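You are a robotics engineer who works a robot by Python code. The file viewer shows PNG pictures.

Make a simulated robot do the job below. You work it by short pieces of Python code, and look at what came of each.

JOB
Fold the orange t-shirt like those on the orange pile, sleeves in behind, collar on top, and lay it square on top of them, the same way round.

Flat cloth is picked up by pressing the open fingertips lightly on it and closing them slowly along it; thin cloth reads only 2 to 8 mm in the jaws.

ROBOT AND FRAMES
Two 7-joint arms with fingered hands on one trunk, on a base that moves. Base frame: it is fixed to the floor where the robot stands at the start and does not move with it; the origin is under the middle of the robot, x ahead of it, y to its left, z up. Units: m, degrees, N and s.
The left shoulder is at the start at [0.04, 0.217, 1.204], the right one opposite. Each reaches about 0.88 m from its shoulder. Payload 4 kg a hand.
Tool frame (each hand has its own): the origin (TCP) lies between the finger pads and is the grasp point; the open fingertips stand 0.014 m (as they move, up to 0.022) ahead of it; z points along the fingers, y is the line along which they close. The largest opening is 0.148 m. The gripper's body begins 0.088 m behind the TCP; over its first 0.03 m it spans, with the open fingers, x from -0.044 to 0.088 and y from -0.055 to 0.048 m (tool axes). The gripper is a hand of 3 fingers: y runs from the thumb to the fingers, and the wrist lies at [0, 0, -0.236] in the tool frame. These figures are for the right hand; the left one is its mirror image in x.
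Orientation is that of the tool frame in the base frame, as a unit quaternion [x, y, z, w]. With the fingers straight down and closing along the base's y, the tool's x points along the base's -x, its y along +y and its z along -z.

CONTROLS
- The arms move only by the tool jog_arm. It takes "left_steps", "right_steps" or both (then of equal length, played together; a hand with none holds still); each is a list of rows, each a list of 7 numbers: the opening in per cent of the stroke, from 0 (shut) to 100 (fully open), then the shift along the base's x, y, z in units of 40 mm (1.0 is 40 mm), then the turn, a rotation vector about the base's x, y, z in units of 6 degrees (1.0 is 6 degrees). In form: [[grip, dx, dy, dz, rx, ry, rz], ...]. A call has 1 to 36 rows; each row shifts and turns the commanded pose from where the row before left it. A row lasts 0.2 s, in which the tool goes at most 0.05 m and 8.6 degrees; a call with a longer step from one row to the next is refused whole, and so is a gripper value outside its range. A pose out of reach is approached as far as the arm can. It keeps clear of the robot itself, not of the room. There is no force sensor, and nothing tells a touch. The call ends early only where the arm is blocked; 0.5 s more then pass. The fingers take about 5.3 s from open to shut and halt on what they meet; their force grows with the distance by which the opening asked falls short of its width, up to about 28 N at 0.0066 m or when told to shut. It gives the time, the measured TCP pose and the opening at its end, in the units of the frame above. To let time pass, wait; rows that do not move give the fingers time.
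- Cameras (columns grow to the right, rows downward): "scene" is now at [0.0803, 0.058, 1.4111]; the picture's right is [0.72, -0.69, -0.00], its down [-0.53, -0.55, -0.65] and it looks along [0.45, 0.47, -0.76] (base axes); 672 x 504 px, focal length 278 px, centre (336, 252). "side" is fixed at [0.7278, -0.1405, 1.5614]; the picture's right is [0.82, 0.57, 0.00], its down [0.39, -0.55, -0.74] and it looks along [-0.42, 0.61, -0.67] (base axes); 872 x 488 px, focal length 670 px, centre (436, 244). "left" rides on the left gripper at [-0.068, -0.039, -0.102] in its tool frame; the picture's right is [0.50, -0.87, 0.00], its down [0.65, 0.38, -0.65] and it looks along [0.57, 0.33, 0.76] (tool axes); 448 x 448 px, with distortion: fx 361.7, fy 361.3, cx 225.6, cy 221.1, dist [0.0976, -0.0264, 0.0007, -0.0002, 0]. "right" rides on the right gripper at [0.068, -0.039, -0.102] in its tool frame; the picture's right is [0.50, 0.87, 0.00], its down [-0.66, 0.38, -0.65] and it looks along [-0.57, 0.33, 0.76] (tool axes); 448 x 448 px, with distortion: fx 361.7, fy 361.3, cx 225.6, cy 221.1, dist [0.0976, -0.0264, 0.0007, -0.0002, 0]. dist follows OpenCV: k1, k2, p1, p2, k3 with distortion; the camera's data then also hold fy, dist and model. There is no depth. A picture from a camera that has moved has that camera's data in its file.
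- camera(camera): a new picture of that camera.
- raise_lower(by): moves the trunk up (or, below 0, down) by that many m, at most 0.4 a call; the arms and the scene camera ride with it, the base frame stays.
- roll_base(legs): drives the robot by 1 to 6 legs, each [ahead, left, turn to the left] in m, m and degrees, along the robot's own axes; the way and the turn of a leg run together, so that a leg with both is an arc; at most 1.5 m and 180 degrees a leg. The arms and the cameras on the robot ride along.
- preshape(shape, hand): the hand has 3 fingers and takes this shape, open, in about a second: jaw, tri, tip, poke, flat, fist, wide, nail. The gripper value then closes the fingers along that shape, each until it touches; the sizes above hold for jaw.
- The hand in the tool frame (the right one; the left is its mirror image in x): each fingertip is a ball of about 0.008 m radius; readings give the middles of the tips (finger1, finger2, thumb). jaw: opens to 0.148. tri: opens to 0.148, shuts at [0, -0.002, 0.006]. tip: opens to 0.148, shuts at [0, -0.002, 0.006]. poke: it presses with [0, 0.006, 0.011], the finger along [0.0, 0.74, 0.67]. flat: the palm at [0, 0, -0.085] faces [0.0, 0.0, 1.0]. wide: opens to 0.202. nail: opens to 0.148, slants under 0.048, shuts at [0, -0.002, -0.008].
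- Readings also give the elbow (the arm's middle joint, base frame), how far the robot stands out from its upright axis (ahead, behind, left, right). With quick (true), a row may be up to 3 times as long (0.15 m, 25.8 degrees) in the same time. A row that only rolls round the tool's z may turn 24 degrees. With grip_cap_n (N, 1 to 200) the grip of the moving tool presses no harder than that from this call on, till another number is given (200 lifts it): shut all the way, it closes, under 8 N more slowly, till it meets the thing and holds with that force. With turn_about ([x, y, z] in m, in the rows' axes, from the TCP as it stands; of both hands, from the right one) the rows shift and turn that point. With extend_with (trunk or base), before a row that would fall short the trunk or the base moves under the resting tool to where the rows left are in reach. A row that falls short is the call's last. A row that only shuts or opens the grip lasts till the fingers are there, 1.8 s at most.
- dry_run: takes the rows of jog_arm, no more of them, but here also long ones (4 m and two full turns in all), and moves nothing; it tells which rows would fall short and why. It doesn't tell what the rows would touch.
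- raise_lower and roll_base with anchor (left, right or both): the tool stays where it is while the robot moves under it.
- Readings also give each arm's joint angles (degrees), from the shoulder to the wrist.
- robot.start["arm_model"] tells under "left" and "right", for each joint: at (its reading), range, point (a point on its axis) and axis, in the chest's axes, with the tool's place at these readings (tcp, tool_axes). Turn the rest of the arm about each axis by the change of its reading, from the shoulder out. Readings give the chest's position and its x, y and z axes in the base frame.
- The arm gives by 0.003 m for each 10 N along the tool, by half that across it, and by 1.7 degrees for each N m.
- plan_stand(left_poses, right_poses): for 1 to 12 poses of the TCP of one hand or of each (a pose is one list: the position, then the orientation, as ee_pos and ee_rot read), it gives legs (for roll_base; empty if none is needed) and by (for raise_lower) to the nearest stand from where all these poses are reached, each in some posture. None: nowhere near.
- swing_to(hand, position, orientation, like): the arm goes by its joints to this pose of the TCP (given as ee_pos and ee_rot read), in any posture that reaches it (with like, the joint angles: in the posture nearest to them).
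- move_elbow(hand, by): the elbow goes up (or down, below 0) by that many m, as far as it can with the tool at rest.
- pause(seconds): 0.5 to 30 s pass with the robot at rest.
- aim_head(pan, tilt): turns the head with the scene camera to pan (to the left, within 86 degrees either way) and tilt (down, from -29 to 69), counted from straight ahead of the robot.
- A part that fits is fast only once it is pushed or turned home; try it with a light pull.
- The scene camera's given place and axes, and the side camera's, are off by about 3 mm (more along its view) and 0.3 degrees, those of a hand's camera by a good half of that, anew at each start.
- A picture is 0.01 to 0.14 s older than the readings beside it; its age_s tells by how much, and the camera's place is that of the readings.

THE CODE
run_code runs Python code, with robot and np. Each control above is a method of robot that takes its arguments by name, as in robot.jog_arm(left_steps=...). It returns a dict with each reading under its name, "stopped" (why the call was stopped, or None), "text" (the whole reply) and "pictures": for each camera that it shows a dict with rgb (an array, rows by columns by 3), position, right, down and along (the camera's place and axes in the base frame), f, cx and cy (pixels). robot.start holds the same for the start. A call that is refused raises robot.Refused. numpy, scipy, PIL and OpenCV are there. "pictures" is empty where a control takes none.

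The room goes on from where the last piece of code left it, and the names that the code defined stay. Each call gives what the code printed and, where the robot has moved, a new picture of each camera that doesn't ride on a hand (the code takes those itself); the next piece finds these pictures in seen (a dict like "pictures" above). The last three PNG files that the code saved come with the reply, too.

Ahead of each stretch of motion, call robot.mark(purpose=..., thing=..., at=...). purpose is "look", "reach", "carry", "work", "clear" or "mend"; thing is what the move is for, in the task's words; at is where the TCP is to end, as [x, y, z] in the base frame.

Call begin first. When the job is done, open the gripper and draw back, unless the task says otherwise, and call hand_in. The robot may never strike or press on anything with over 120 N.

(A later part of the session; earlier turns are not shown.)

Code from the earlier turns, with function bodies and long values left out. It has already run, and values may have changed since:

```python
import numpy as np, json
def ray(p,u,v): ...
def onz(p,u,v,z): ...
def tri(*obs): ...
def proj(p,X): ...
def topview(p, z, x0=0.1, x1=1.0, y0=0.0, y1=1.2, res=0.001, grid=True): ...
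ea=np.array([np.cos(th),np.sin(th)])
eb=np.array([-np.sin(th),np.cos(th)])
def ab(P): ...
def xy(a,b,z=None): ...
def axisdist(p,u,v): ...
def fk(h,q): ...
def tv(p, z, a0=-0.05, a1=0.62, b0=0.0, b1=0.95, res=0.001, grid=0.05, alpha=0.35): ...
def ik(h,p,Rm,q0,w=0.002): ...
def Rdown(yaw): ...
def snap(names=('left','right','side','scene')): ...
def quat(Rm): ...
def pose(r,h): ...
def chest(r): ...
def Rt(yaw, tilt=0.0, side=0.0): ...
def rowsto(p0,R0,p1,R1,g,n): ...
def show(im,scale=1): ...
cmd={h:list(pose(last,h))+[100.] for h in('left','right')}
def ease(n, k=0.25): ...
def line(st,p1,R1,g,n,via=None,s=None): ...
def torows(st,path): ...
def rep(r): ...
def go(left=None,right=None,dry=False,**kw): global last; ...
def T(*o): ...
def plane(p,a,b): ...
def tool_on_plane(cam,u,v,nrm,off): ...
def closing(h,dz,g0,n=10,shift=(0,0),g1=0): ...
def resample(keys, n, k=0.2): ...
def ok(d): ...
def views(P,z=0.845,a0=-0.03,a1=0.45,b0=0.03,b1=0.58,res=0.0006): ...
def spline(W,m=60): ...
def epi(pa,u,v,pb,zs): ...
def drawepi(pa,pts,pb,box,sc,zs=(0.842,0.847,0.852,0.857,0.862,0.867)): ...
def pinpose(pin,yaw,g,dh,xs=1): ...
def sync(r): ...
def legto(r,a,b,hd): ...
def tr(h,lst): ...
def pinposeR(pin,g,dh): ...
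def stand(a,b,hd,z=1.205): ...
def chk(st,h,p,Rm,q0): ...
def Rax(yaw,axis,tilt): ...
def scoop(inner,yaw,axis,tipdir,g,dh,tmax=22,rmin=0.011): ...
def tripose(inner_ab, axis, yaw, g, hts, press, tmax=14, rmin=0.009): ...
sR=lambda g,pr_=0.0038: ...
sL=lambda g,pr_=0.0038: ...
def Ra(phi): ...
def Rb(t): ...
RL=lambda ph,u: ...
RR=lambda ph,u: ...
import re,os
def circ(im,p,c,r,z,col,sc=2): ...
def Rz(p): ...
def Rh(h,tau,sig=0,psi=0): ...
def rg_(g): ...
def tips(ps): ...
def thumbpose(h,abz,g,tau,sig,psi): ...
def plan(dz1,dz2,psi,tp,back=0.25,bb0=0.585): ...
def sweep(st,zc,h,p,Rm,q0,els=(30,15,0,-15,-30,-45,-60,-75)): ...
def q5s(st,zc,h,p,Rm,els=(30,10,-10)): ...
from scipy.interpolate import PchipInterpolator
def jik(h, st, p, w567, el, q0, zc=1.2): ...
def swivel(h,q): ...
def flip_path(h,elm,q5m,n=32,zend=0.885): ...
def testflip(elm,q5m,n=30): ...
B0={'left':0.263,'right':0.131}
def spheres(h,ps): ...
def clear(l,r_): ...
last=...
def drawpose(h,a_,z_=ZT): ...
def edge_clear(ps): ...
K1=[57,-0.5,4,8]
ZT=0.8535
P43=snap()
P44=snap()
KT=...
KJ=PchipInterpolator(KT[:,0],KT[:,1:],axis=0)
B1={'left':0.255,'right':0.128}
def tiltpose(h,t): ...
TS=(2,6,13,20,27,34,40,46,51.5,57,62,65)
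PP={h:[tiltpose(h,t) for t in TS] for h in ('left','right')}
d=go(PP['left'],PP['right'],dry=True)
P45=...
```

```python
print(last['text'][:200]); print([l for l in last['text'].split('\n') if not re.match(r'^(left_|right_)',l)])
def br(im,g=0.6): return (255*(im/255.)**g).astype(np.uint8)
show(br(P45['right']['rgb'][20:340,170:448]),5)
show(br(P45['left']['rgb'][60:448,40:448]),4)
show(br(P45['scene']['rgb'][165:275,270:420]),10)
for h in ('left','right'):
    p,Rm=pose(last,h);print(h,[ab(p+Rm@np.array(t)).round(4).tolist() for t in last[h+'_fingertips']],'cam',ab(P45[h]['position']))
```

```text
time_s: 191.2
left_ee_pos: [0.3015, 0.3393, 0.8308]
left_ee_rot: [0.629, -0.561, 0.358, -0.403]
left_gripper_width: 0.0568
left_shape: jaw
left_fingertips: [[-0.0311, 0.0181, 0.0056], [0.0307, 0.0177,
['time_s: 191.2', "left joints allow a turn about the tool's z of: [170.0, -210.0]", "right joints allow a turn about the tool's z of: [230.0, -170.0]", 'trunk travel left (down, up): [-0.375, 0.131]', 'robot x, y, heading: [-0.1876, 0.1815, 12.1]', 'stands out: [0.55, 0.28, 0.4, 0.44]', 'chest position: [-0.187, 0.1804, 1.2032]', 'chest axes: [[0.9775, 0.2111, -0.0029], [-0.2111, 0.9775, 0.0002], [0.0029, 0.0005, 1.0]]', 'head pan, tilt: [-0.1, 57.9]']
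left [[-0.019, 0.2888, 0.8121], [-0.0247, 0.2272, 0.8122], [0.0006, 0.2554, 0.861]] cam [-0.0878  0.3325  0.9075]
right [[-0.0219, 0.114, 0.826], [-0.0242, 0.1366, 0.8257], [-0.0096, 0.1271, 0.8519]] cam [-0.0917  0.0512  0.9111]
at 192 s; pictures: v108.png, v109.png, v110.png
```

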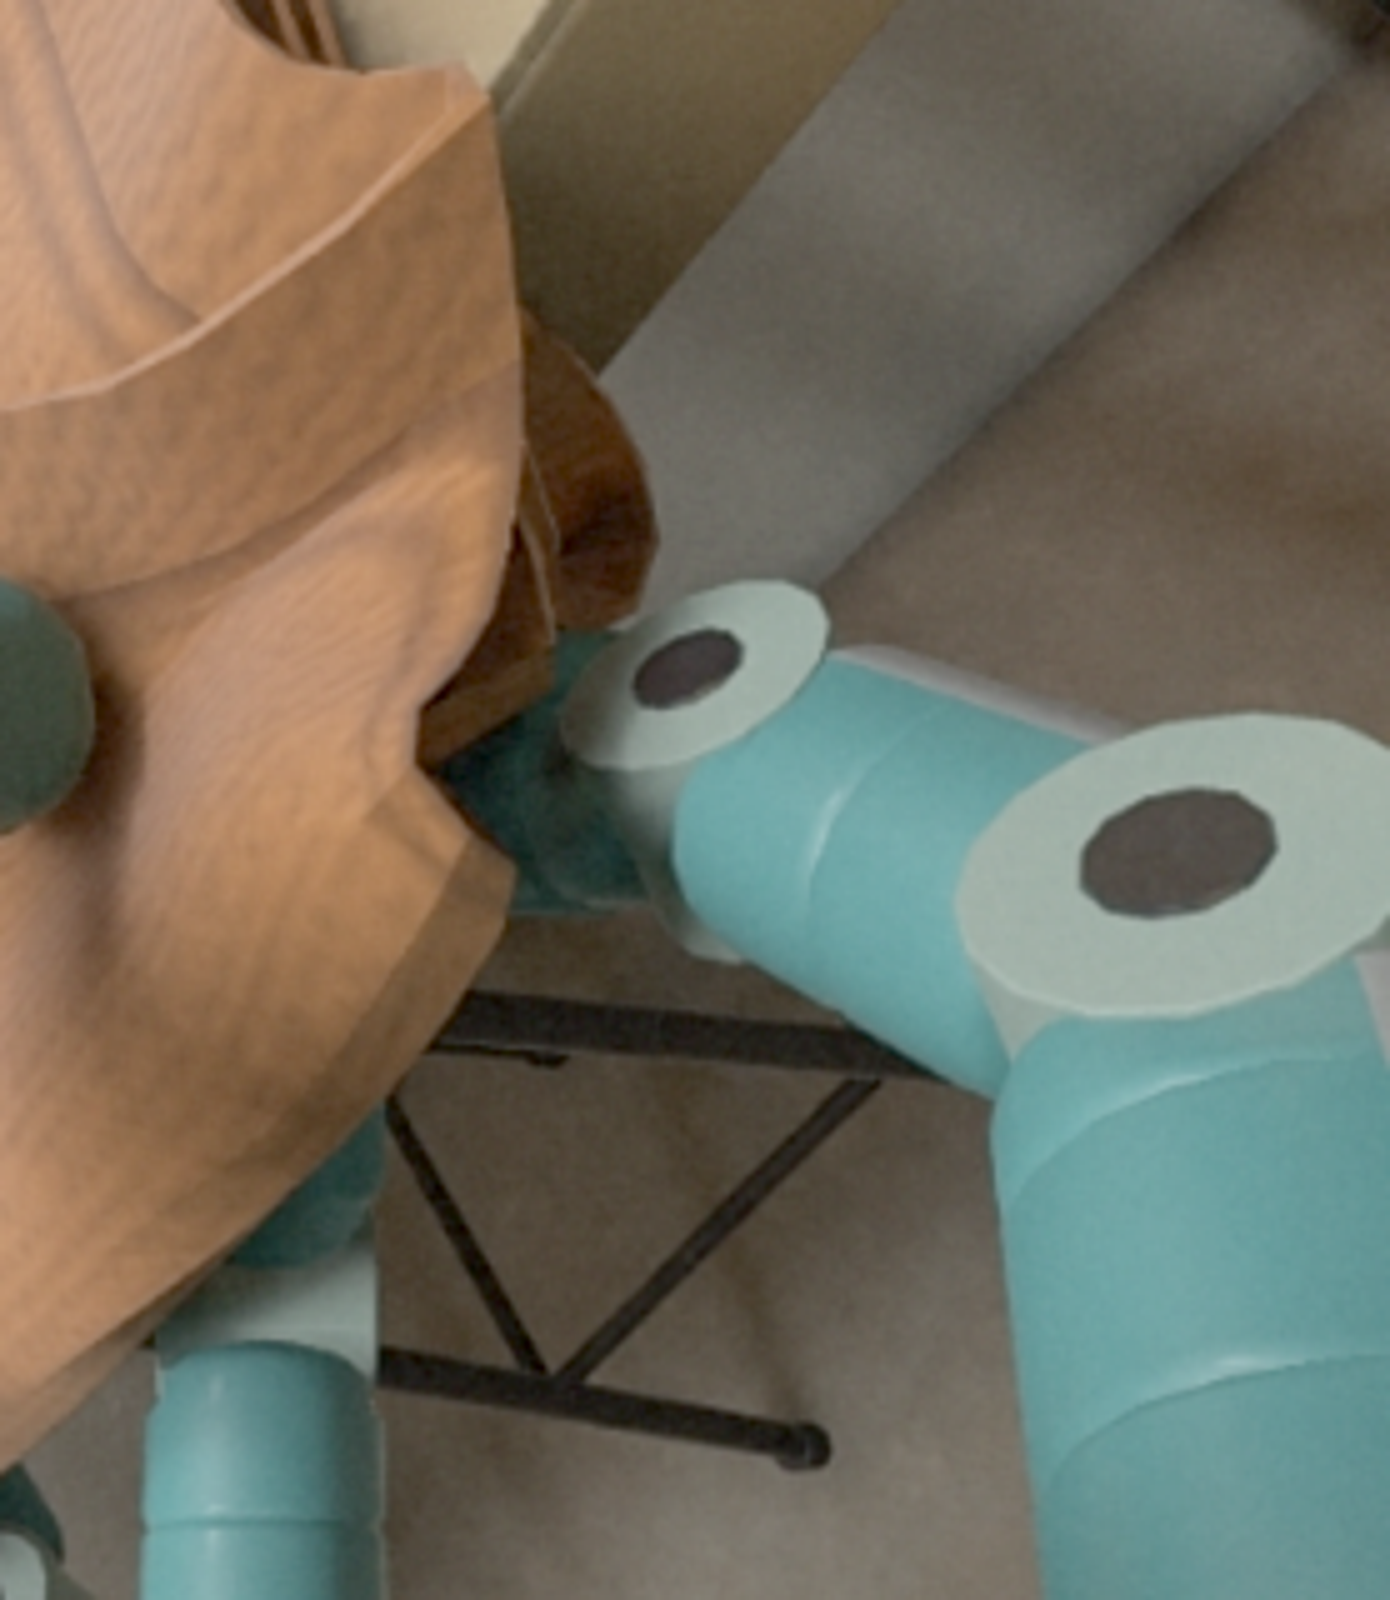

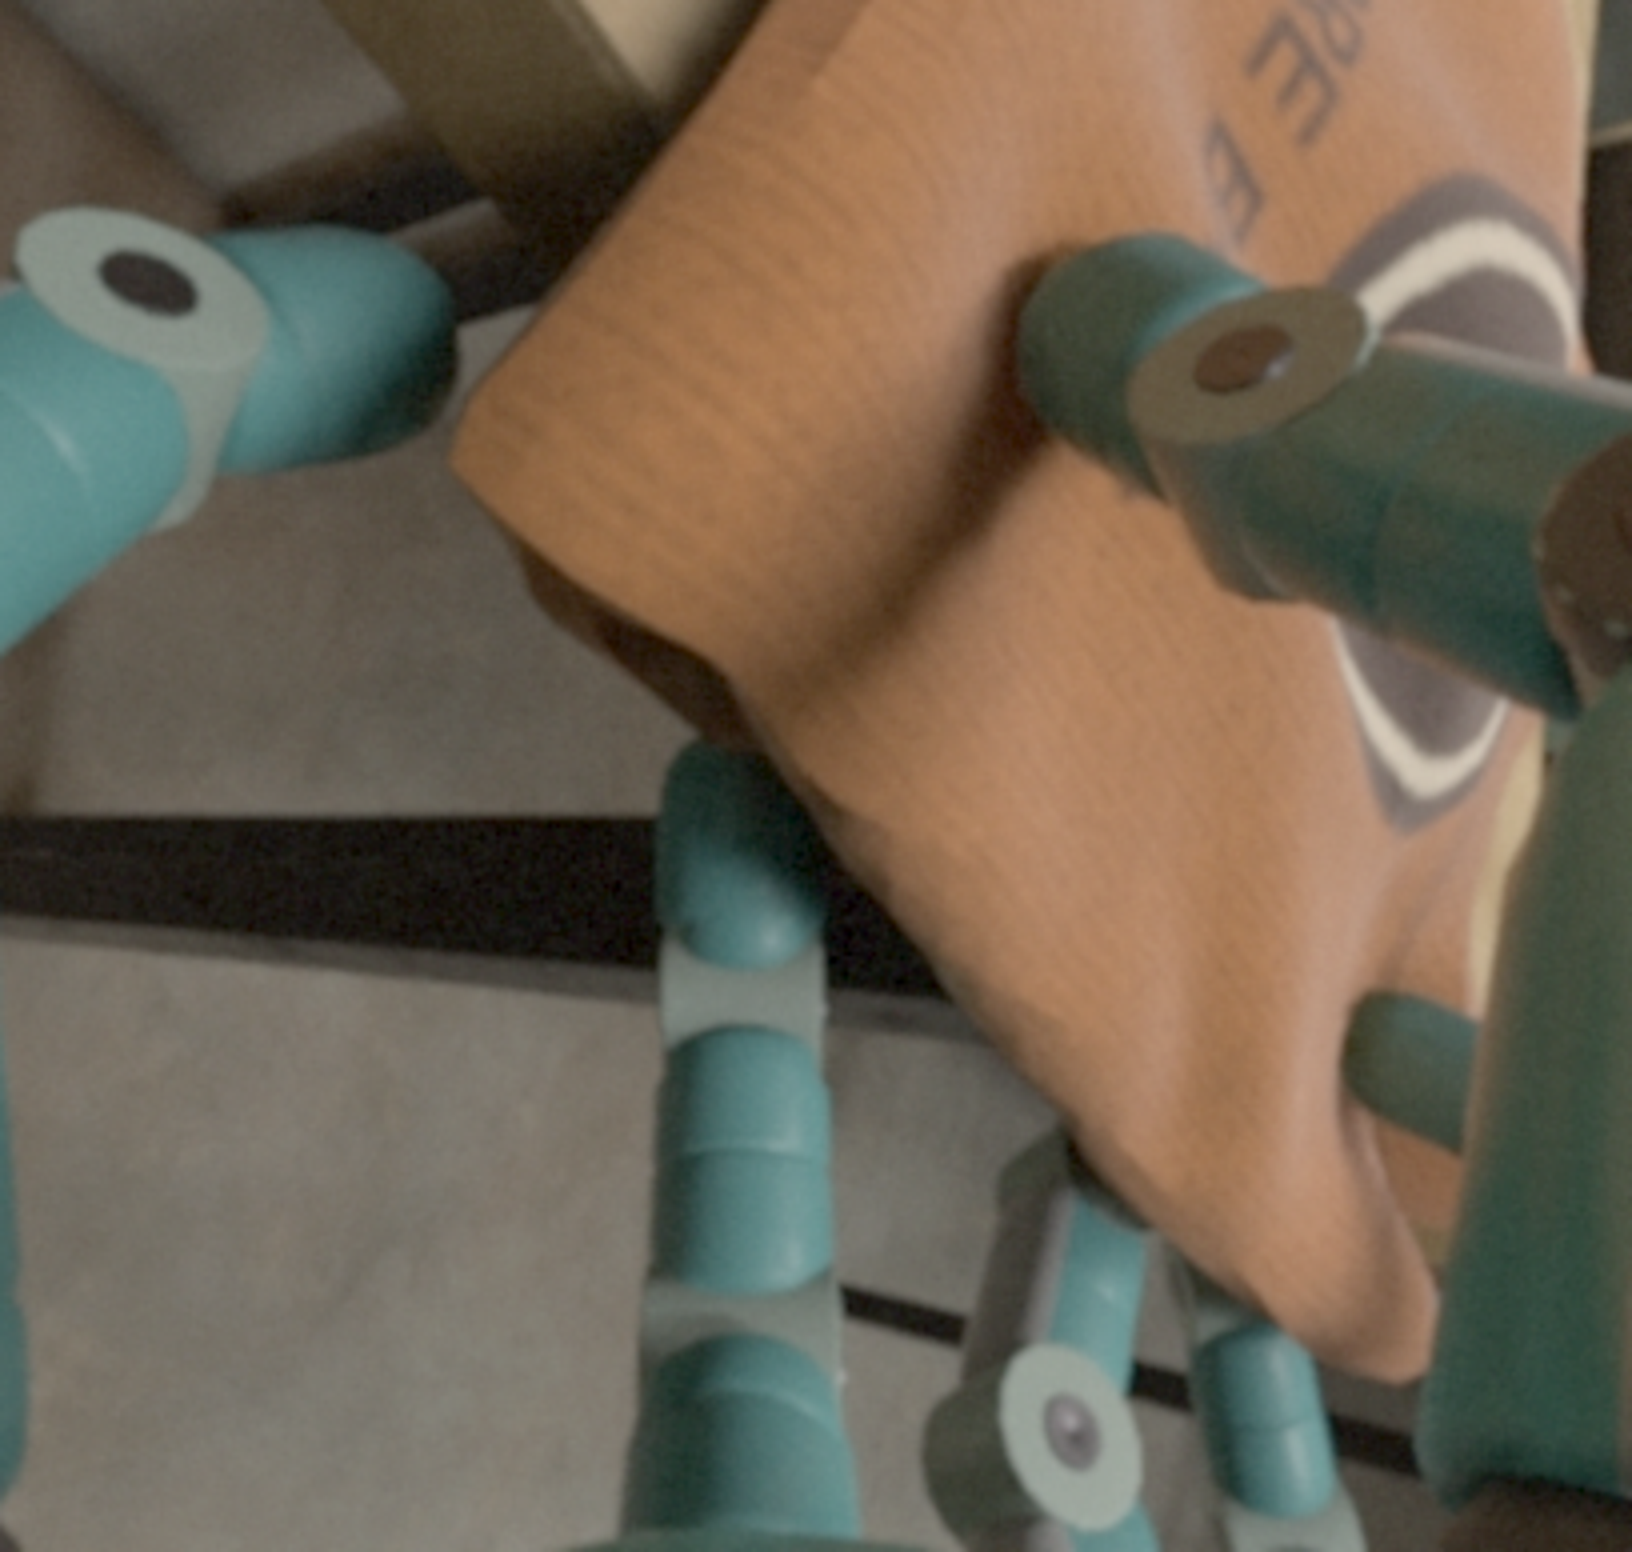

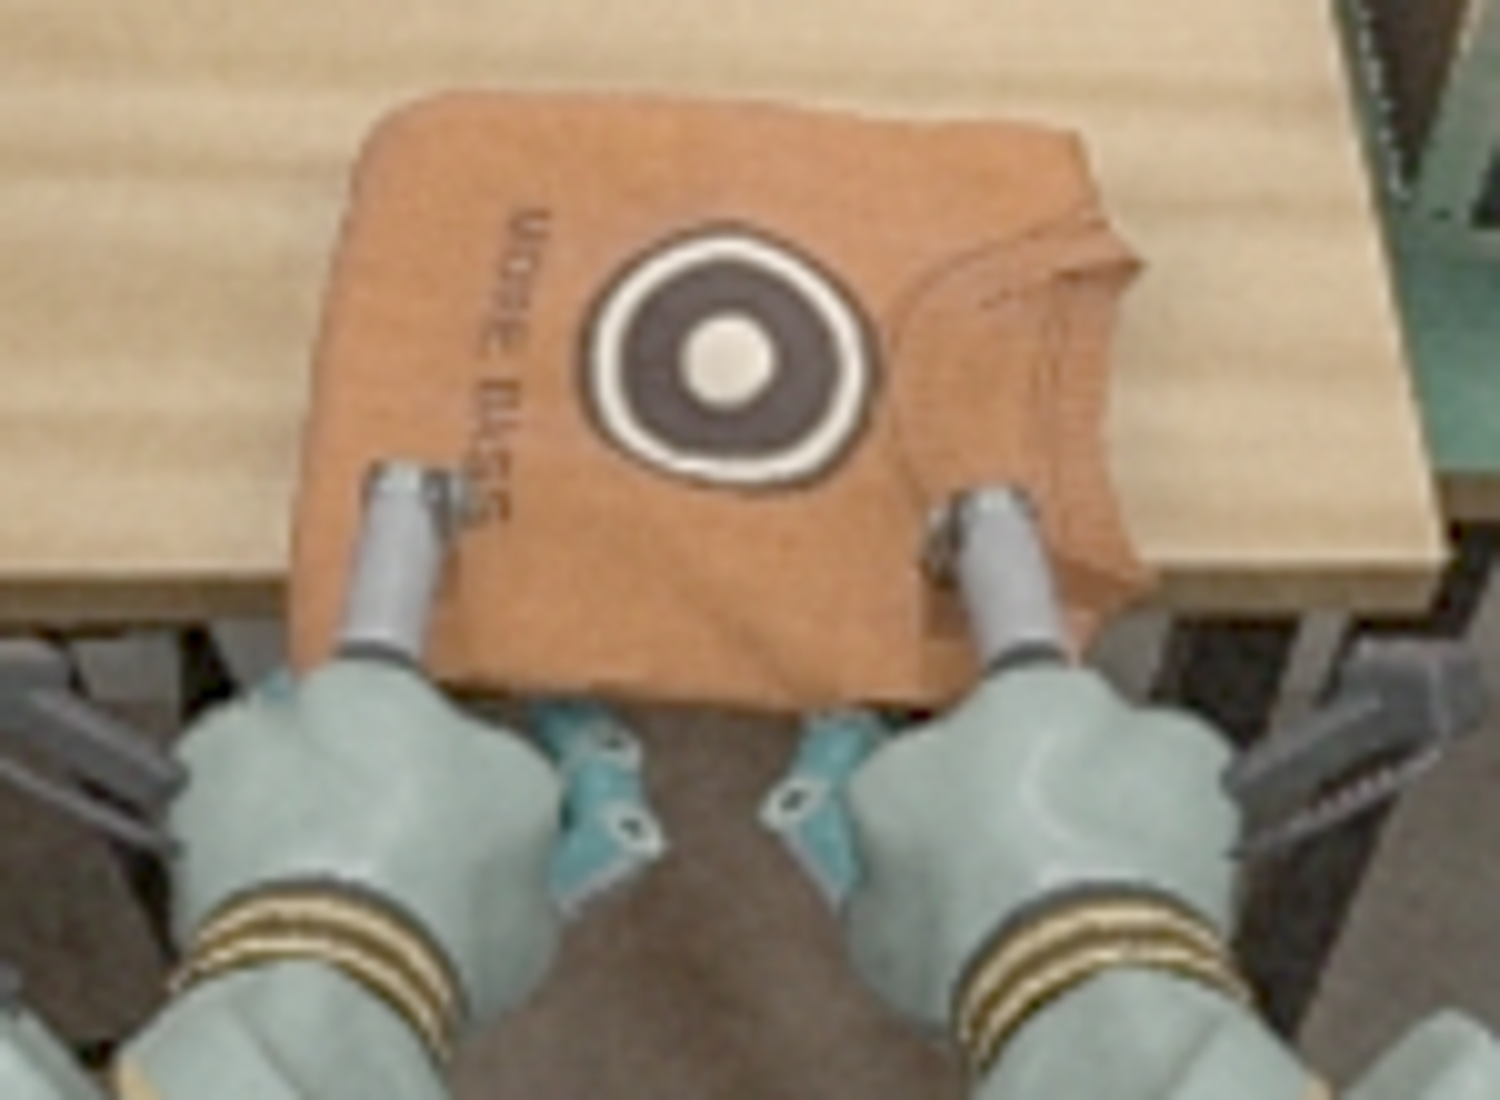

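```python
def onb(p,u,v,b):
    o,d=ray(p,u,v);o2=ab(o);db=d[:2]@eb;return ab(o+d*(b-o2[1])/db)
def ona(p,u,v,a):
    o,d=ray(p,u,v);o2=ab(o);da=d[:2]@ea;return ab(o+d*(a-o2[0])/da)
for nm,(u,v) in {'loop top':(525,310),'loop a':(600,375),'loop b':(655,520),'loop c':(638,612),'join':(555,635),'flap':(525,445),'flap2':(553,680),'table top edge':(495,95),'table low edge':(605,372)}.items():
    print(nm,[onb(P45['right'],170+u/5,20+v/5,b).round(4).tolist() for b in (0.085,0.092)])
print('table under',ona(P45['right'],170+605/5,20+372/5,-0.002),ona(P45['right'],170+890/5,20+5/5,-0.002),ona(P45['right'],170+495/5,20+95/5,-0.002))
print('left: corner',onb(P45['left'],40+452/4,60+460/4,0.290),'lower roll',[onb(P45['left'],40+u/4,60+v/4,b).round(4).tolist() for u,v,b in ((535,600,0.278),(535,600,0.27),(700,740,0.245),(700,740,0.235))])
print('shoulder',T((P45['side'],230+415/5,250+737/5),(P45['right'],170+513/5,20+870/5)))
show(np.hstack([tv(P45['side'],0.86,-0.08,0.2,0.03,0.35,res=0.0004),tv(P44['side'],0.86,-0.08,0.2,0.03,0.35,res=0.0004)]))
```

```text
loop top [[-0.0127, 0.085, 0.8399], [0.0036, 0.092, 0.8252]]
loop a [[-0.0166, 0.085, 0.8359], [-0.001, 0.092, 0.8203]]
loop b [[-0.0297, 0.085, 0.8391], [-0.0168, 0.092, 0.8242]]
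loop c [[-0.0384, 0.085, 0.8456], [-0.0273, 0.092, 0.832]]
join [[-0.042, 0.085, 0.8533], [-0.0318, 0.092, 0.8413]]
flap [[-0.027, 0.085, 0.8474], [-0.0137, 0.092, 0.8342]]
flap2 [[-0.0453, 0.085, 0.8552], [-0.0357, 0.092, 0.8436]]
table top edge [[0.0159, 0.085, 0.8279], [0.0382, 0.092, 0.8107]]
table low edge [[-0.016, 0.085, 0.8351], [-0.0003, 0.092, 0.8194]]
table under [-0.002   0.0912  0.8211] [-0.002   0.0656  0.8218] [-0.002   0.0794  0.8417]
left: corner [-0.0365  0.29    0.8337] lower roll [[-0.0391, 0.278, 0.8322], [-0.0319, 0.27, 0.8211], [-0.0297, 0.245, 0.8198], [-0.0231, 0.235, 0.8098]]
shoulder (array([-0.0427,  0.0984,  0.8438]), [0.0007, 0.0007])
at 192 s; pictures: v111.png
```

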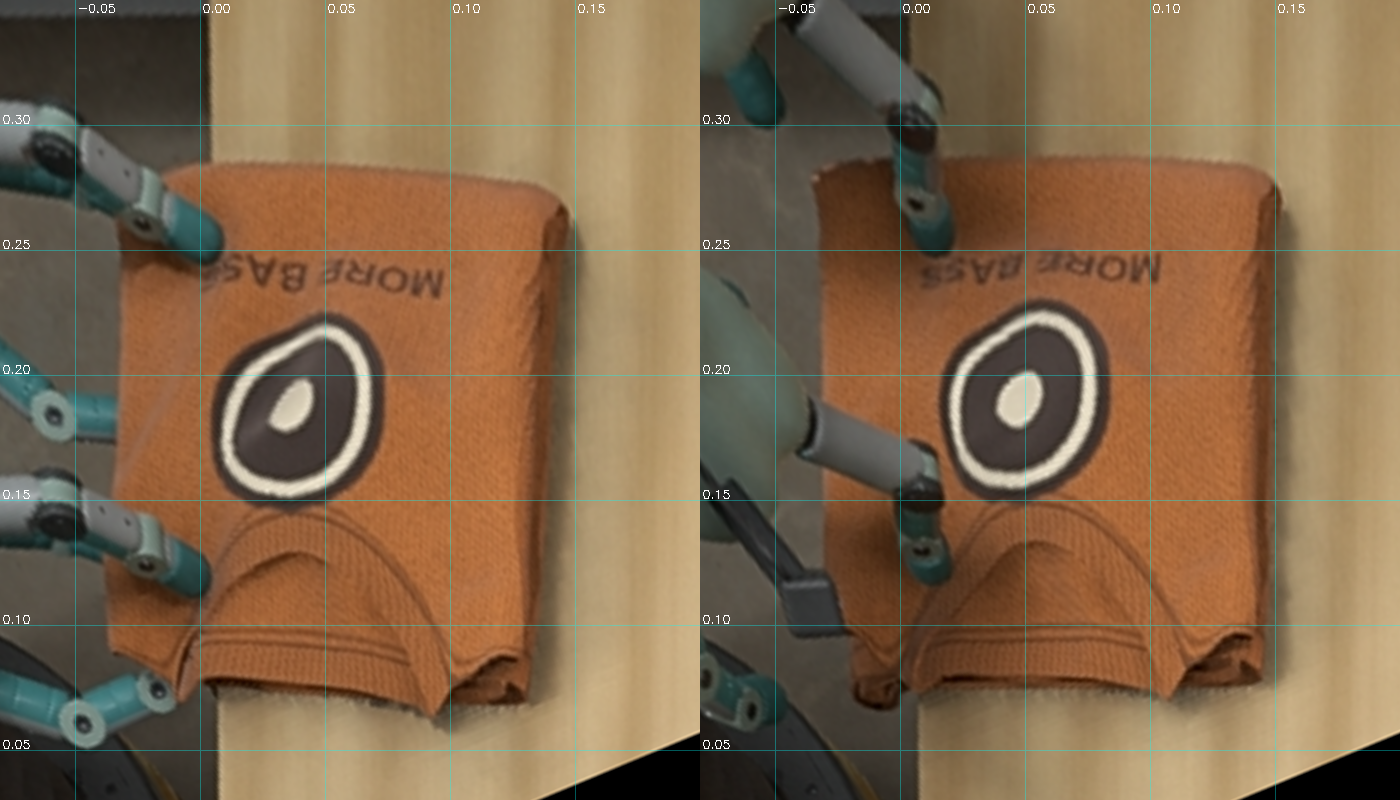

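```python
G2={'left':45,'right':53};B2={'left':0.257,'right':0.133}
robot.mark(purpose='mend',thing='folded orange t-shirt',at=thumbpose('right',(0.007,B2['right'],0.8545),53,62,0,5)[0].tolist())
# first let the right hand open, sinking a little on the way
PP={}
for h in ('left','right'):
    e=thumbpose(h,(0.005,B2[h],0.868 if h=='right' else 0.863),G2[h],63,0,5.5)
    PP[h]=line(cmd[h],e[0],e[1],G2[h],8,s=np.array([0.02,0.06,0.15,0.3,0.48,0.66,0.84,1.0]))
    print(h,ab(cmd[h][0]),ab(e[0]),tips(e).round(4).tolist())
print(clear(PP['left'][-1],PP['right'][-1]))
r=go(PP['left'],PP['right'],grip_cap_n=10)
if r['right_gripper_width']>0.07:
    PP={}
    for h in ('left','right'):
        e=thumbpose(h,(0.007,B2[h],0.8545),G2[h],62,0,5);PP[h]=line(cmd[h],e[0],e[1],G2[h],3,s=np.array([0.45,0.8,1]))
    r=go(PP['left'],PP['right'])
P46=snap();show(br(np.hstack([P46['left']['rgb'],P46['right']['rgb']]),0.7),2)
show(P46['side']['rgb'][250:488,230:560],4);show(br(P46['scene']['rgb'][165:275,270:420]),8)
for h in ('left','right'):
    p,Rm=pose(last,h);print(h,[ab(p+Rm@np.array(t)).round(4).tolist() for t in last[h+'_fingertips']],'cam',ab(P46[h]['position']))
```

```text
left [-0.0191  0.2572  0.8308] [-0.019   0.2593  0.8289] [[0.005, 0.257, 0.863], [-0.0264, 0.2241, 0.8078], [-0.0196, 0.2953, 0.8078]]
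right [-0.0191  0.1258  0.8308] [-0.0217  0.1304  0.8287] [[0.005, 0.133, 0.868], [-0.0231, 0.0892, 0.8049], [-0.0309, 0.1706, 0.8049]]
0.013277763193412284
t 194.1 stopped None robot [-0.5312  0.2084] 12.1 chest z 1.2032
left ab [-0.0189  0.2597  0.8286] err [ 0.1138  0.4013 -0.3254] rot err 0.3 w 0.0664 q [61.6, 23.1, -112.2, 115.5, 23.6, -109.9, -37.0] elb [-0.1935  0.5402  1.029 ]
   tips [[-0.0364, 0.0201, 0.0053], [0.0348, 0.0201, 0.0061], [-0.0008, -0.0411, 0.0056]] z [0.8083, 0.8079, 0.8628]
right ab [-0.0226  0.1291  0.8282] err [-0.9522 -1.3664 -0.4506] rot err 0.4 w 0.0784 q [59.5, 27.4, -110.1, 117.7, 19.8, -107.1, -41.2] elb [-0.2108 -0.1533  1.024 ]
   tips [[0.0406, 0.0242, 0.0065], [-0.0405, 0.0239, 0.0059], [-0.0007, -0.0471, 0.0054]] z [0.8039, 0.804, 0.8678]
t 195.3 stopped None robot [-0.5312  0.2084] 12.1 chest z 1.2032
left ab [-0.0182  0.2601  0.8214] err [-0.5849  0.9187  0.5489] rot err 0.5 w 0.0672 q [61.6, 23.0, -112.5, 114.5, 23.6, -108.2, -37.3] elb [-0.1937  0.5392  1.029 ]
   tips [[-0.0364, 0.0201, 0.0053], [0.0348, 0.0201, 0.0061], [0.0, -0.042, 0.0056]] z [0.8011, 0.8008, 0.856]
right ab [-0.0211  0.1299  0.8157] err [-0.7449 -0.7445  0.076 ] rot err 0.3 w 0.0796 q [59.0, 26.8, -110.3, 115.6, 19.8, -105.3, -41.2] elb [-0.2112 -0.1502  1.021 ]
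   tips [[0.0406, 0.0242, 0.0065], [-0.0405, 0.0239, 0.0059], [-0.0007, -0.0485, 0.0059]] z [0.7914, 0.7917, 0.8558]
left [[-0.0194, 0.2967, 0.8011], [-0.0253, 0.2258, 0.8008], [0.0061, 0.2578, 0.856]] cam [-0.0834  0.3345  0.9014]
right [[-0.0232, 0.0889, 0.7914], [-0.0305, 0.1696, 0.7917], [0.0066, 0.133, 0.8558]] cam [-0.0878  0.0571  0.8988]
at 195 s; pictures: scene, side, v112.png, v113.png, v114.png
```

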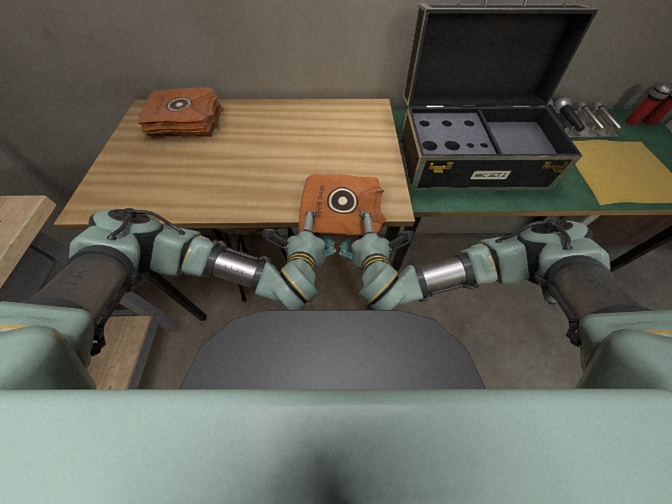

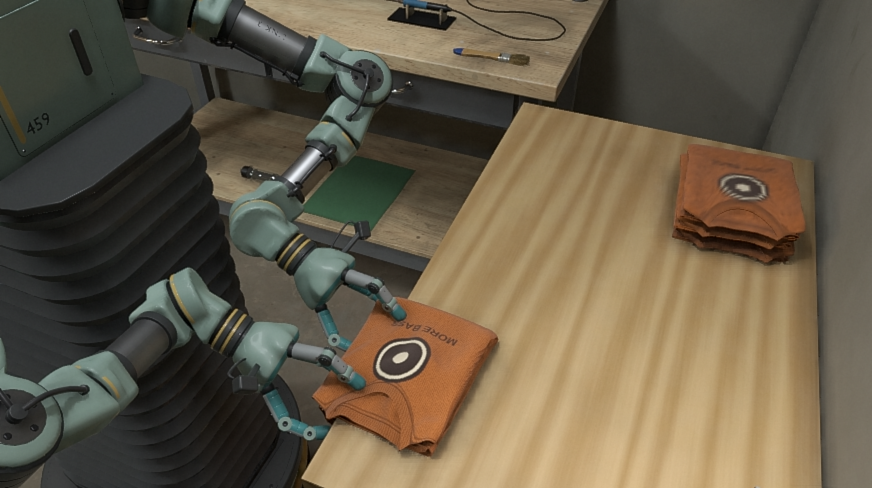

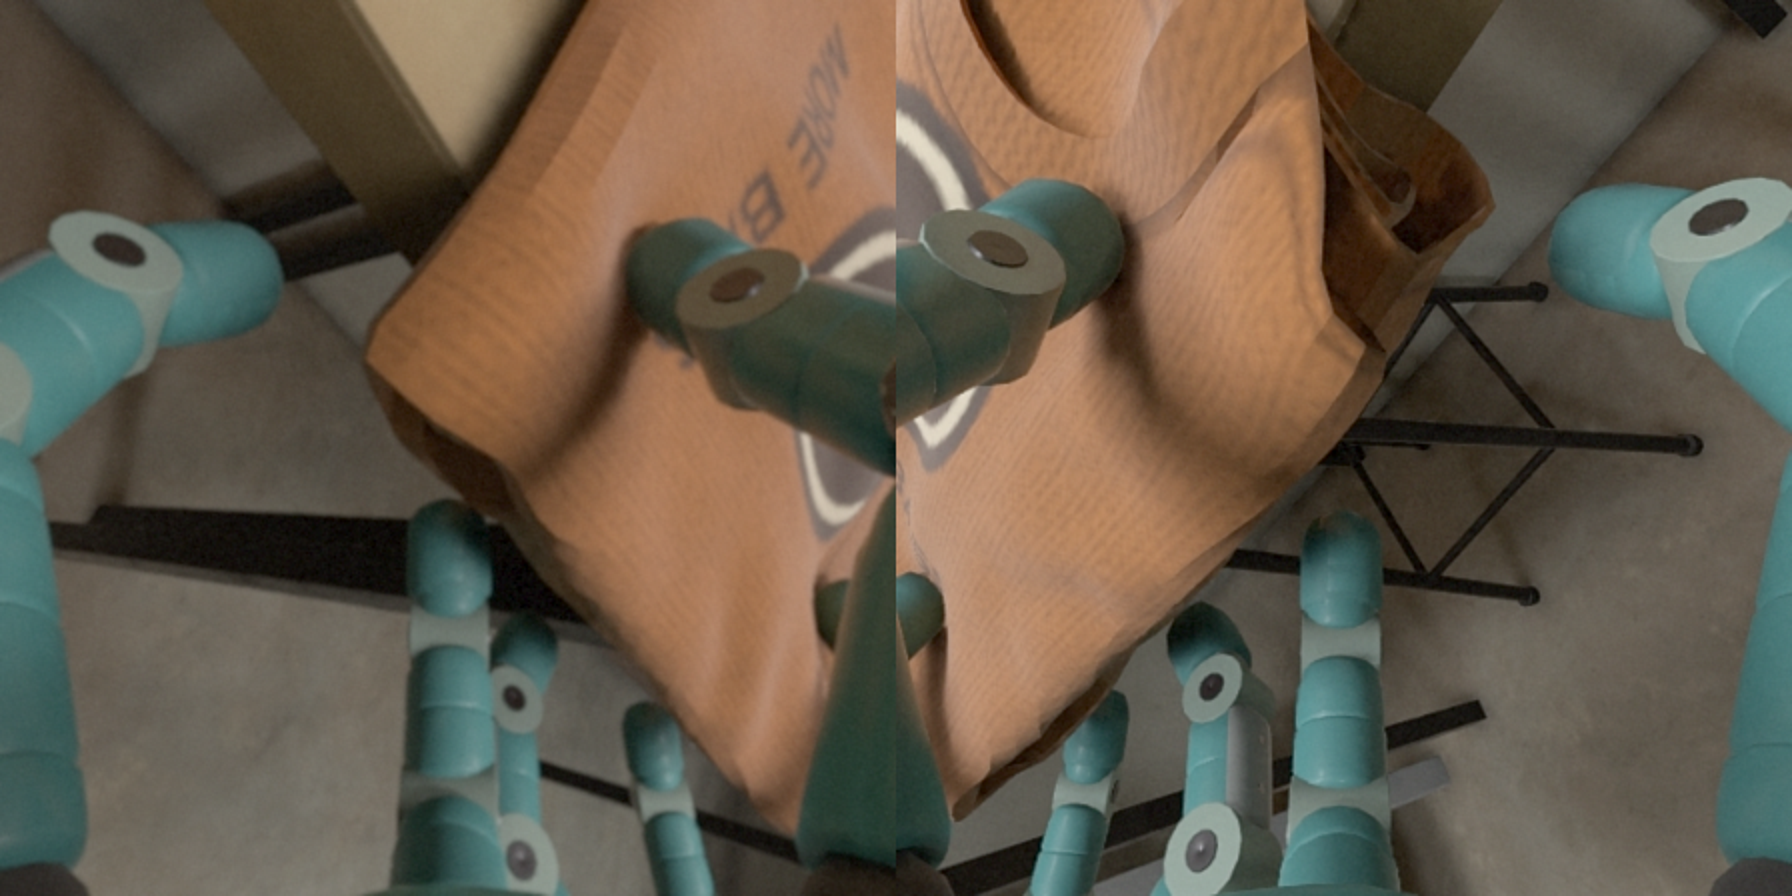

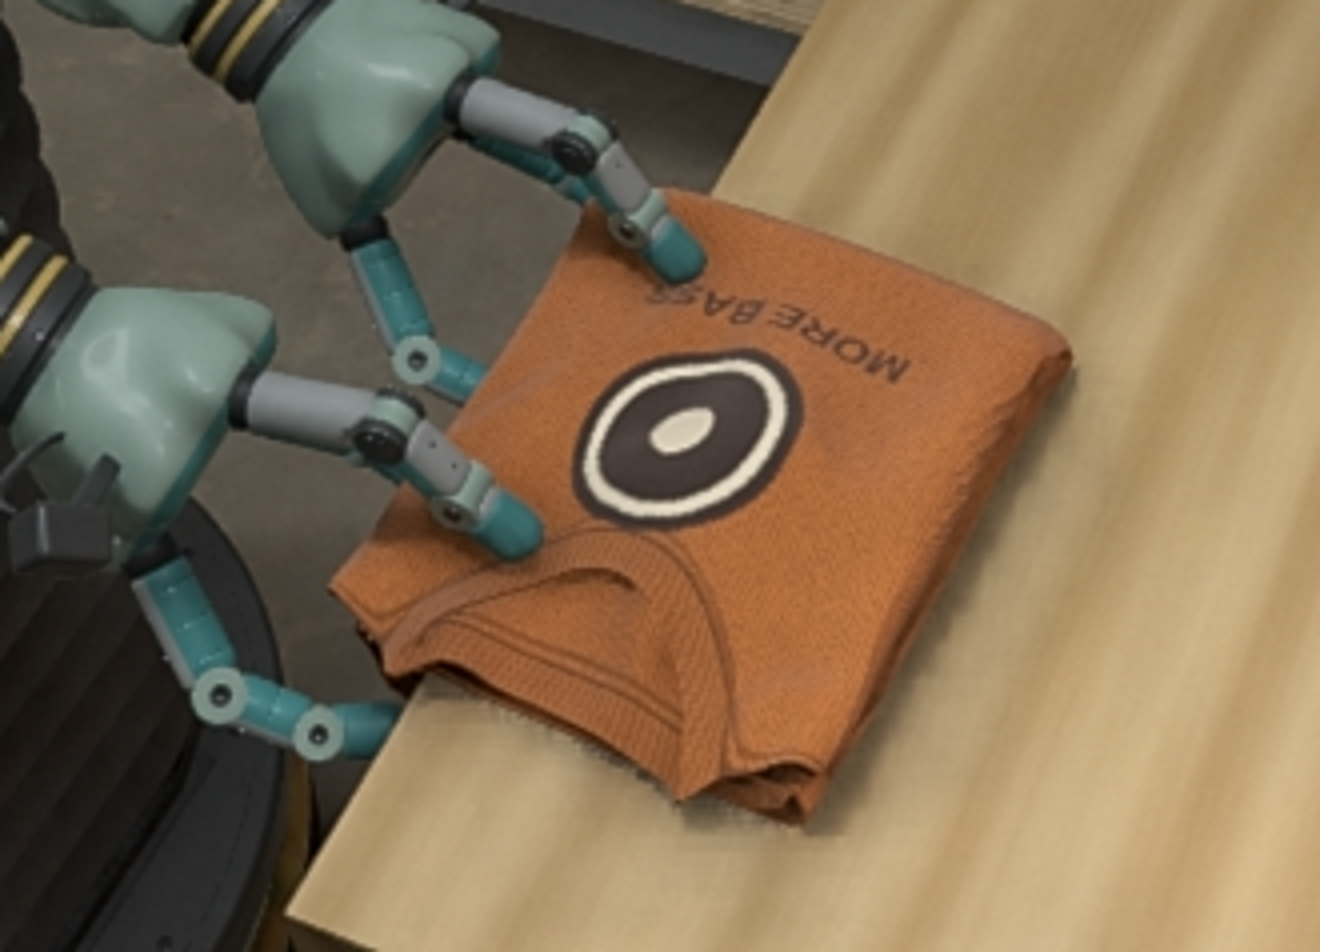

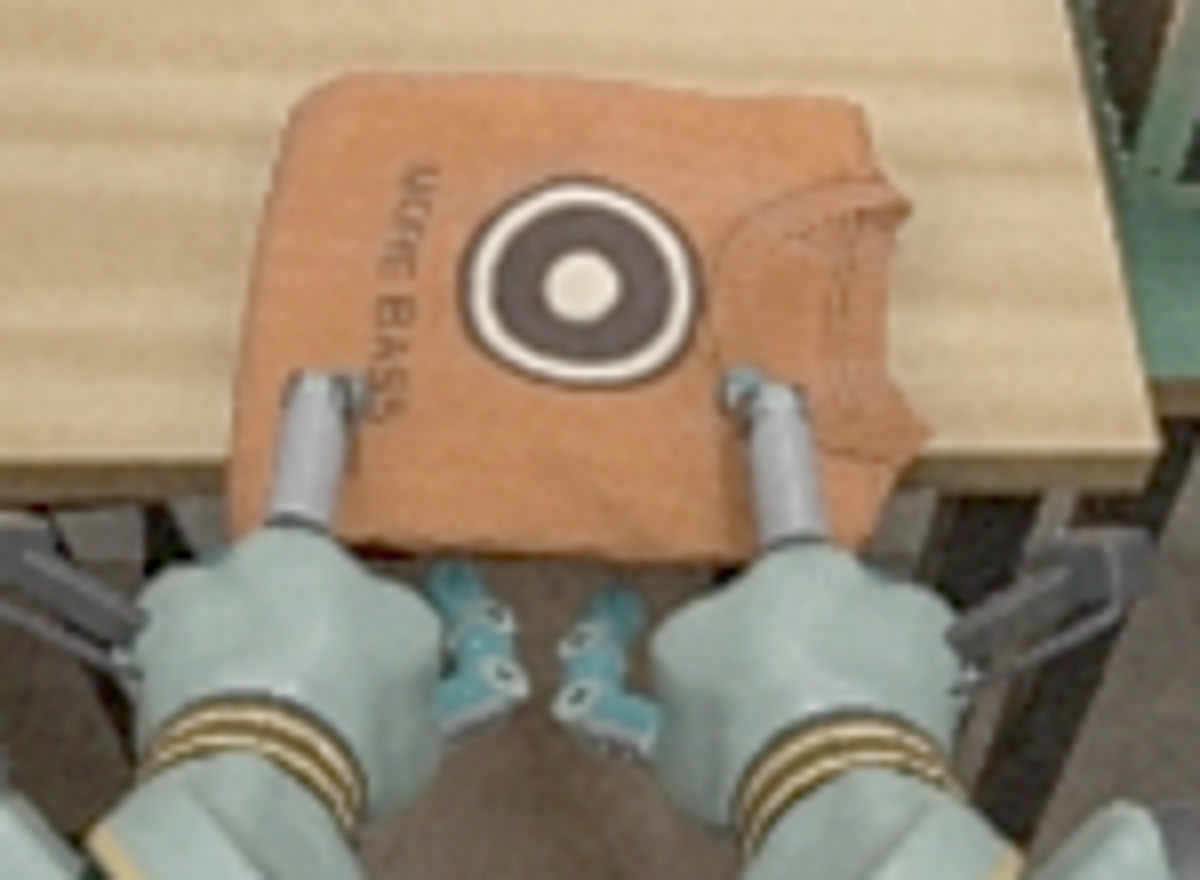

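```python
print('loop low',T((P46['side'],230+402/4,250+695/4),(P46['right'],(1485-896)/2,180/2)))
print('join',T((P46['side'],230+358/4,250+628/4),(P46['right'],(1422-896)/2,255/2)))
print('shoulder',T((P46['side'],230+329/4,250+588/4),(P46['right'],(1365-896)/2,345/2)))
# silhouette lines of the roll, as lines in the (a,z) plane
def azline(p,u,v):
    o,d=ray(p,u,v);o=ab(o);dd=np.array([d[:2]@ea,d[:2]@eb,d[2]])
    return [(o+dd*(z-o[2])/dd[2]).round(4).tolist() for z in (0.83,0.82,0.81)]
for nm,p,u,v in (('R',P46['right'],(1492-896)/2,208/2),('R',P46['right'],(1430-896)/2,300/2),('R',P46['right'],(1385-896)/2,380/2),('R',P46['right'],(1250-896)/2,540/2),('L',P46['left'],400/2,445/2),('L',P46['left'],485/2,520/2),('L',P46['left'],600/2,640/2),('S',P46['scene'],270+430/8,165+560/8),('S',P46['scene'],270+660/8,165+566/8)):
    print(nm,azline(p,u,v))
show(br(P46['right']['rgb'][0:230,170:400],0.5),6)
```

```text
loop low (array([-0.0146,  0.0877,  0.816 ]), [0.0006, 0.0006])
join (array([-0.0313,  0.0925,  0.8357]), [0.0002, 0.0002])
shoulder (array([-0.0428,  0.0972,  0.8463]), [0.0006, 0.0006])
R [[-0.0303, 0.0843, 0.83], [-0.022, 0.0882, 0.82], [-0.0136, 0.0922, 0.81]]
R [[-0.0323, 0.0977, 0.83], [-0.0242, 0.1036, 0.82], [-0.0161, 0.1095, 0.81]]
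R [[-0.0355, 0.1102, 0.83], [-0.0278, 0.1179, 0.82], [-0.0202, 0.1256, 0.81]]
R [[-0.0366, 0.1522, 0.83], [-0.0292, 0.166, 0.82], [-0.0217, 0.1799, 0.81]]
L [[-0.0384, 0.2748, 0.83], [-0.0321, 0.2665, 0.82], [-0.0258, 0.2581, 0.81]]
L [[-0.037, 0.2517, 0.83], [-0.0305, 0.2402, 0.82], [-0.024, 0.2286, 0.81]]
L [[-0.0373, 0.2062, 0.83], [-0.0309, 0.1883, 0.82], [-0.0244, 0.1703, 0.81]]
S [[-0.036, 0.2356, 0.83], [-0.0289, 0.2361, 0.82], [-0.0218, 0.2366, 0.81]]
S [[-0.0387, 0.1637, 0.83], [-0.0316, 0.1629, 0.82], [-0.0246, 0.1622, 0.81]]
at 195 s; pictures: v115.png
```

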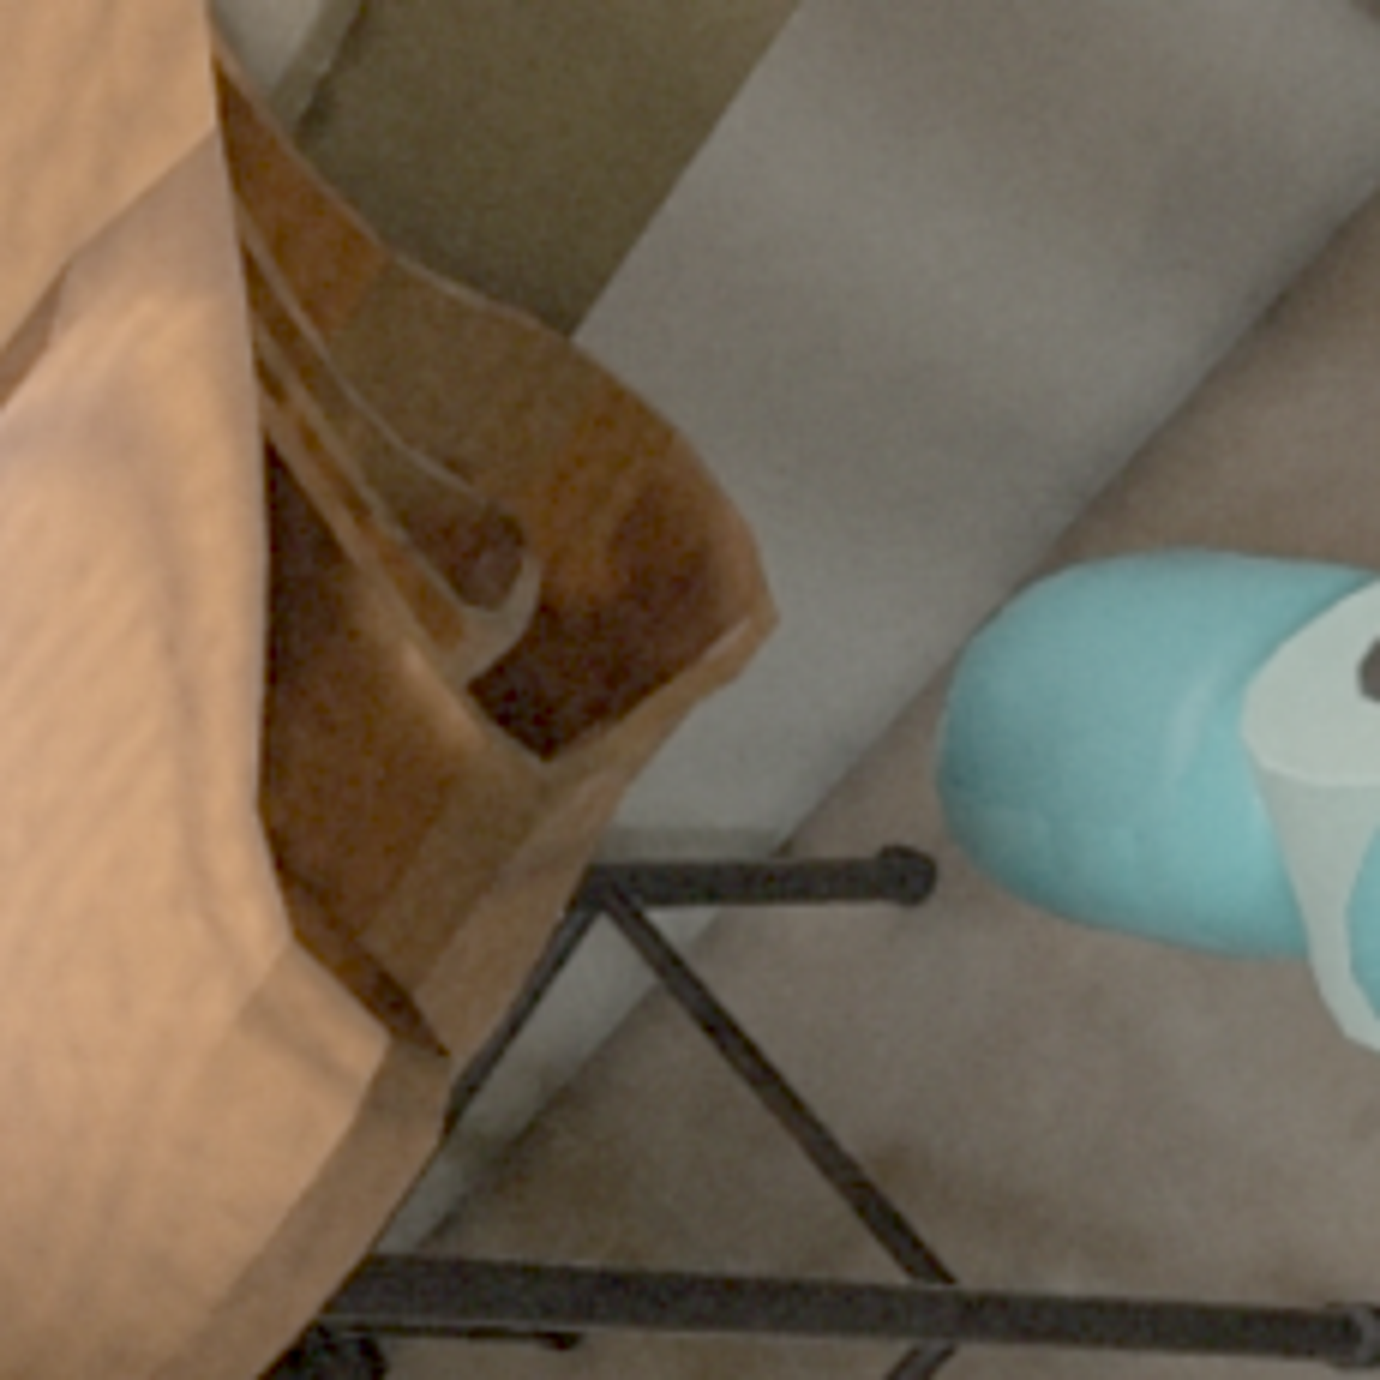

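```python
def fpose(h,a_,z_,b_,g,tau,psi=5):
    # pose from the outer lower fingertip's (a,z) and the thumb's b
    Rm=Rh(h,tau,0,psi);r=rg_(g);t=tips([np.zeros(3),Rm,g]);o=t[1] if h=='right' else t[2]
    return [np.r_[(a_-o[0])*ea+(b_-t[0,1])*eb,z_-o[2]],Rm,g]
def tclear(h,ps):
    t=tips(ps);e=-0.0035 if h=='left' else -0.002
    return (np.hypot(np.maximum(0,e-t[:,0]),np.maximum(0,np.maximum(t[:,2]-0.837,0.817-t[:,2])))-0.008)
KR=[(-0.021,0.796,0.1335,52,63),(-0.016,0.800,0.136,49,65.5),(-0.011,0.803,0.139,46,67.5),(-0.0085,0.804,0.140,45,68),(-0.009,0.805,0.140,45,68),(-0.013,0.809,0.140,45,68),(-0.017,0.815,0.140,45,68),(-0.020,0.823,0.139,45,68),(-0.021,0.829,0.138,45,68),(-0.021,0.831,0.138,45,68)]
KL=[(-0.019,0.803,0.258,43,62.5),(-0.017,0.8045,0.259,41,64),(-0.014,0.805,0.260,40,65.5),(-0.012,0.805,0.260,40,66.5)]+[(-0.011,0.805,0.260,40,67)]*6
PP={'right':[fpose('right',*k) for k in KR],'left':[fpose('left',*k) for k in KL]}
for l,r_ in zip(PP['left'],PP['right']): print(tips(r_).round(4).tolist(),tips(l)[0].round(4),'table %.4f %.4f hands %.3f'%(tclear('left',l)[1:].min(),tclear('right',r_)[1:].min(),clear(l,r_)))
robot.mark(purpose='reach',thing='folded orange t-shirt',at=PP['right'][-1][0].tolist())
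r=go(PP['left'],PP['right'])
P47=snap();show(br(np.hstack([P47['left']['rgb'],P47['right']['rgb']]),0.7),2)
show(P47['side']['rgb'][250:488,230:560],4);show(br(P47['scene']['rgb'][165:275,270:420]),8)
for h in ('left','right'):
    p,Rm=pose(last,h);print(h,[ab(p+Rm@np.array(t)).round(4).tolist() for t in last[h+'_fingertips']])
```

```text
[[0.007, 0.1335, 0.8581], [-0.021, 0.0906, 0.796], [-0.028, 0.1708, 0.796]] [0.0055 0.258  0.856 ] table 0.0129 0.0203 hands 0.013
[[0.0081, 0.136, 0.8604], [-0.016, 0.0954, 0.8], [-0.0227, 0.1718, 0.8]] [0.0052 0.259  0.8562] table 0.0104 0.0140 hands 0.013
[[0.0099, 0.139, 0.8613], [-0.011, 0.1006, 0.803], [-0.0173, 0.1732, 0.803]] [0.0065 0.26   0.8563] table 0.0079 0.0086 hands 0.011
[[0.0115, 0.14, 0.8614], [-0.0085, 0.1023, 0.804], [-0.0147, 0.1736, 0.804]] [0.0076 0.26   0.8567] table 0.0067 0.0065 hands 0.010
[[0.011, 0.14, 0.8624], [-0.009, 0.1023, 0.805], [-0.0152, 0.1736, 0.805]] [0.0081 0.26   0.8569] table 0.0062 0.0059 hands 0.010
[[0.007, 0.14, 0.8664], [-0.013, 0.1023, 0.809], [-0.0192, 0.1736, 0.809]] [0.0081 0.26   0.8569] table 0.0062 0.0056 hands 0.010
[[0.003, 0.14, 0.8724], [-0.017, 0.1023, 0.815], [-0.0232, 0.1736, 0.815]] [0.0081 0.26   0.8569] table 0.0062 0.0071 hands 0.012
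[[0.0, 0.139, 0.8804], [-0.02, 0.1013, 0.823], [-0.0262, 0.1726, 0.823]] [0.0081 0.26   0.8569] table 0.0062 0.0100 hands 0.017
[[-0.001, 0.138, 0.8864], [-0.021, 0.1003, 0.829], [-0.0272, 0.1716, 0.829]] [0.0081 0.26   0.8569] table 0.0062 0.0110 hands 0.021
[[-0.001, 0.138, 0.8884], [-0.021, 0.1003, 0.831], [-0.0272, 0.1716, 0.831]] [0.0081 0.26   0.8569] table 0.0062 0.0110 hands 0.022
t 198.0 stopped None robot [-0.5312  0.2084] 12.1 chest z 1.2032
left ab [-0.0127  0.2628  0.8251] err [-0.6516  0.9891  0.4501] rot err 0.3 w 0.0548 q [60.3, 22.9, -113.4, 112.9, 18.3, -109.6, -35.6] elb [-0.1979  0.5391  1.021 ]
   tips [[-0.0293, 0.018, 0.0059], [0.029, 0.0173, 0.006], [0.0, -0.037, 0.0064]] z [0.8063, 0.8068, 0.8567]
right ab [-0.0228  0.1356  0.852 ] err [-0.8693 -0.6036 -0.394 ] rot err 0.2 w 0.0644 q [58.4, 26.8, -108.5, 119.3, 17.8, -112.2, -40.2] elb [-0.2121 -0.1499  1.018 ]
   tips [[0.0352, 0.0196, 0.0063], [-0.0352, 0.0196, 0.0062], [-0.0004, -0.0414, 0.0059]] z [0.8316, 0.8314, 0.8881]
left [[-0.0116, 0.2921, 0.8063], [-0.0164, 0.234, 0.8068], [0.0075, 0.2609, 0.8567]]
right [[-0.0213, 0.1003, 0.8316], [-0.0275, 0.1704, 0.8314], [-0.0019, 0.1379, 0.8881]]
at 198 s; pictures: scene, side, v116.png, v117.png, v118.png
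```

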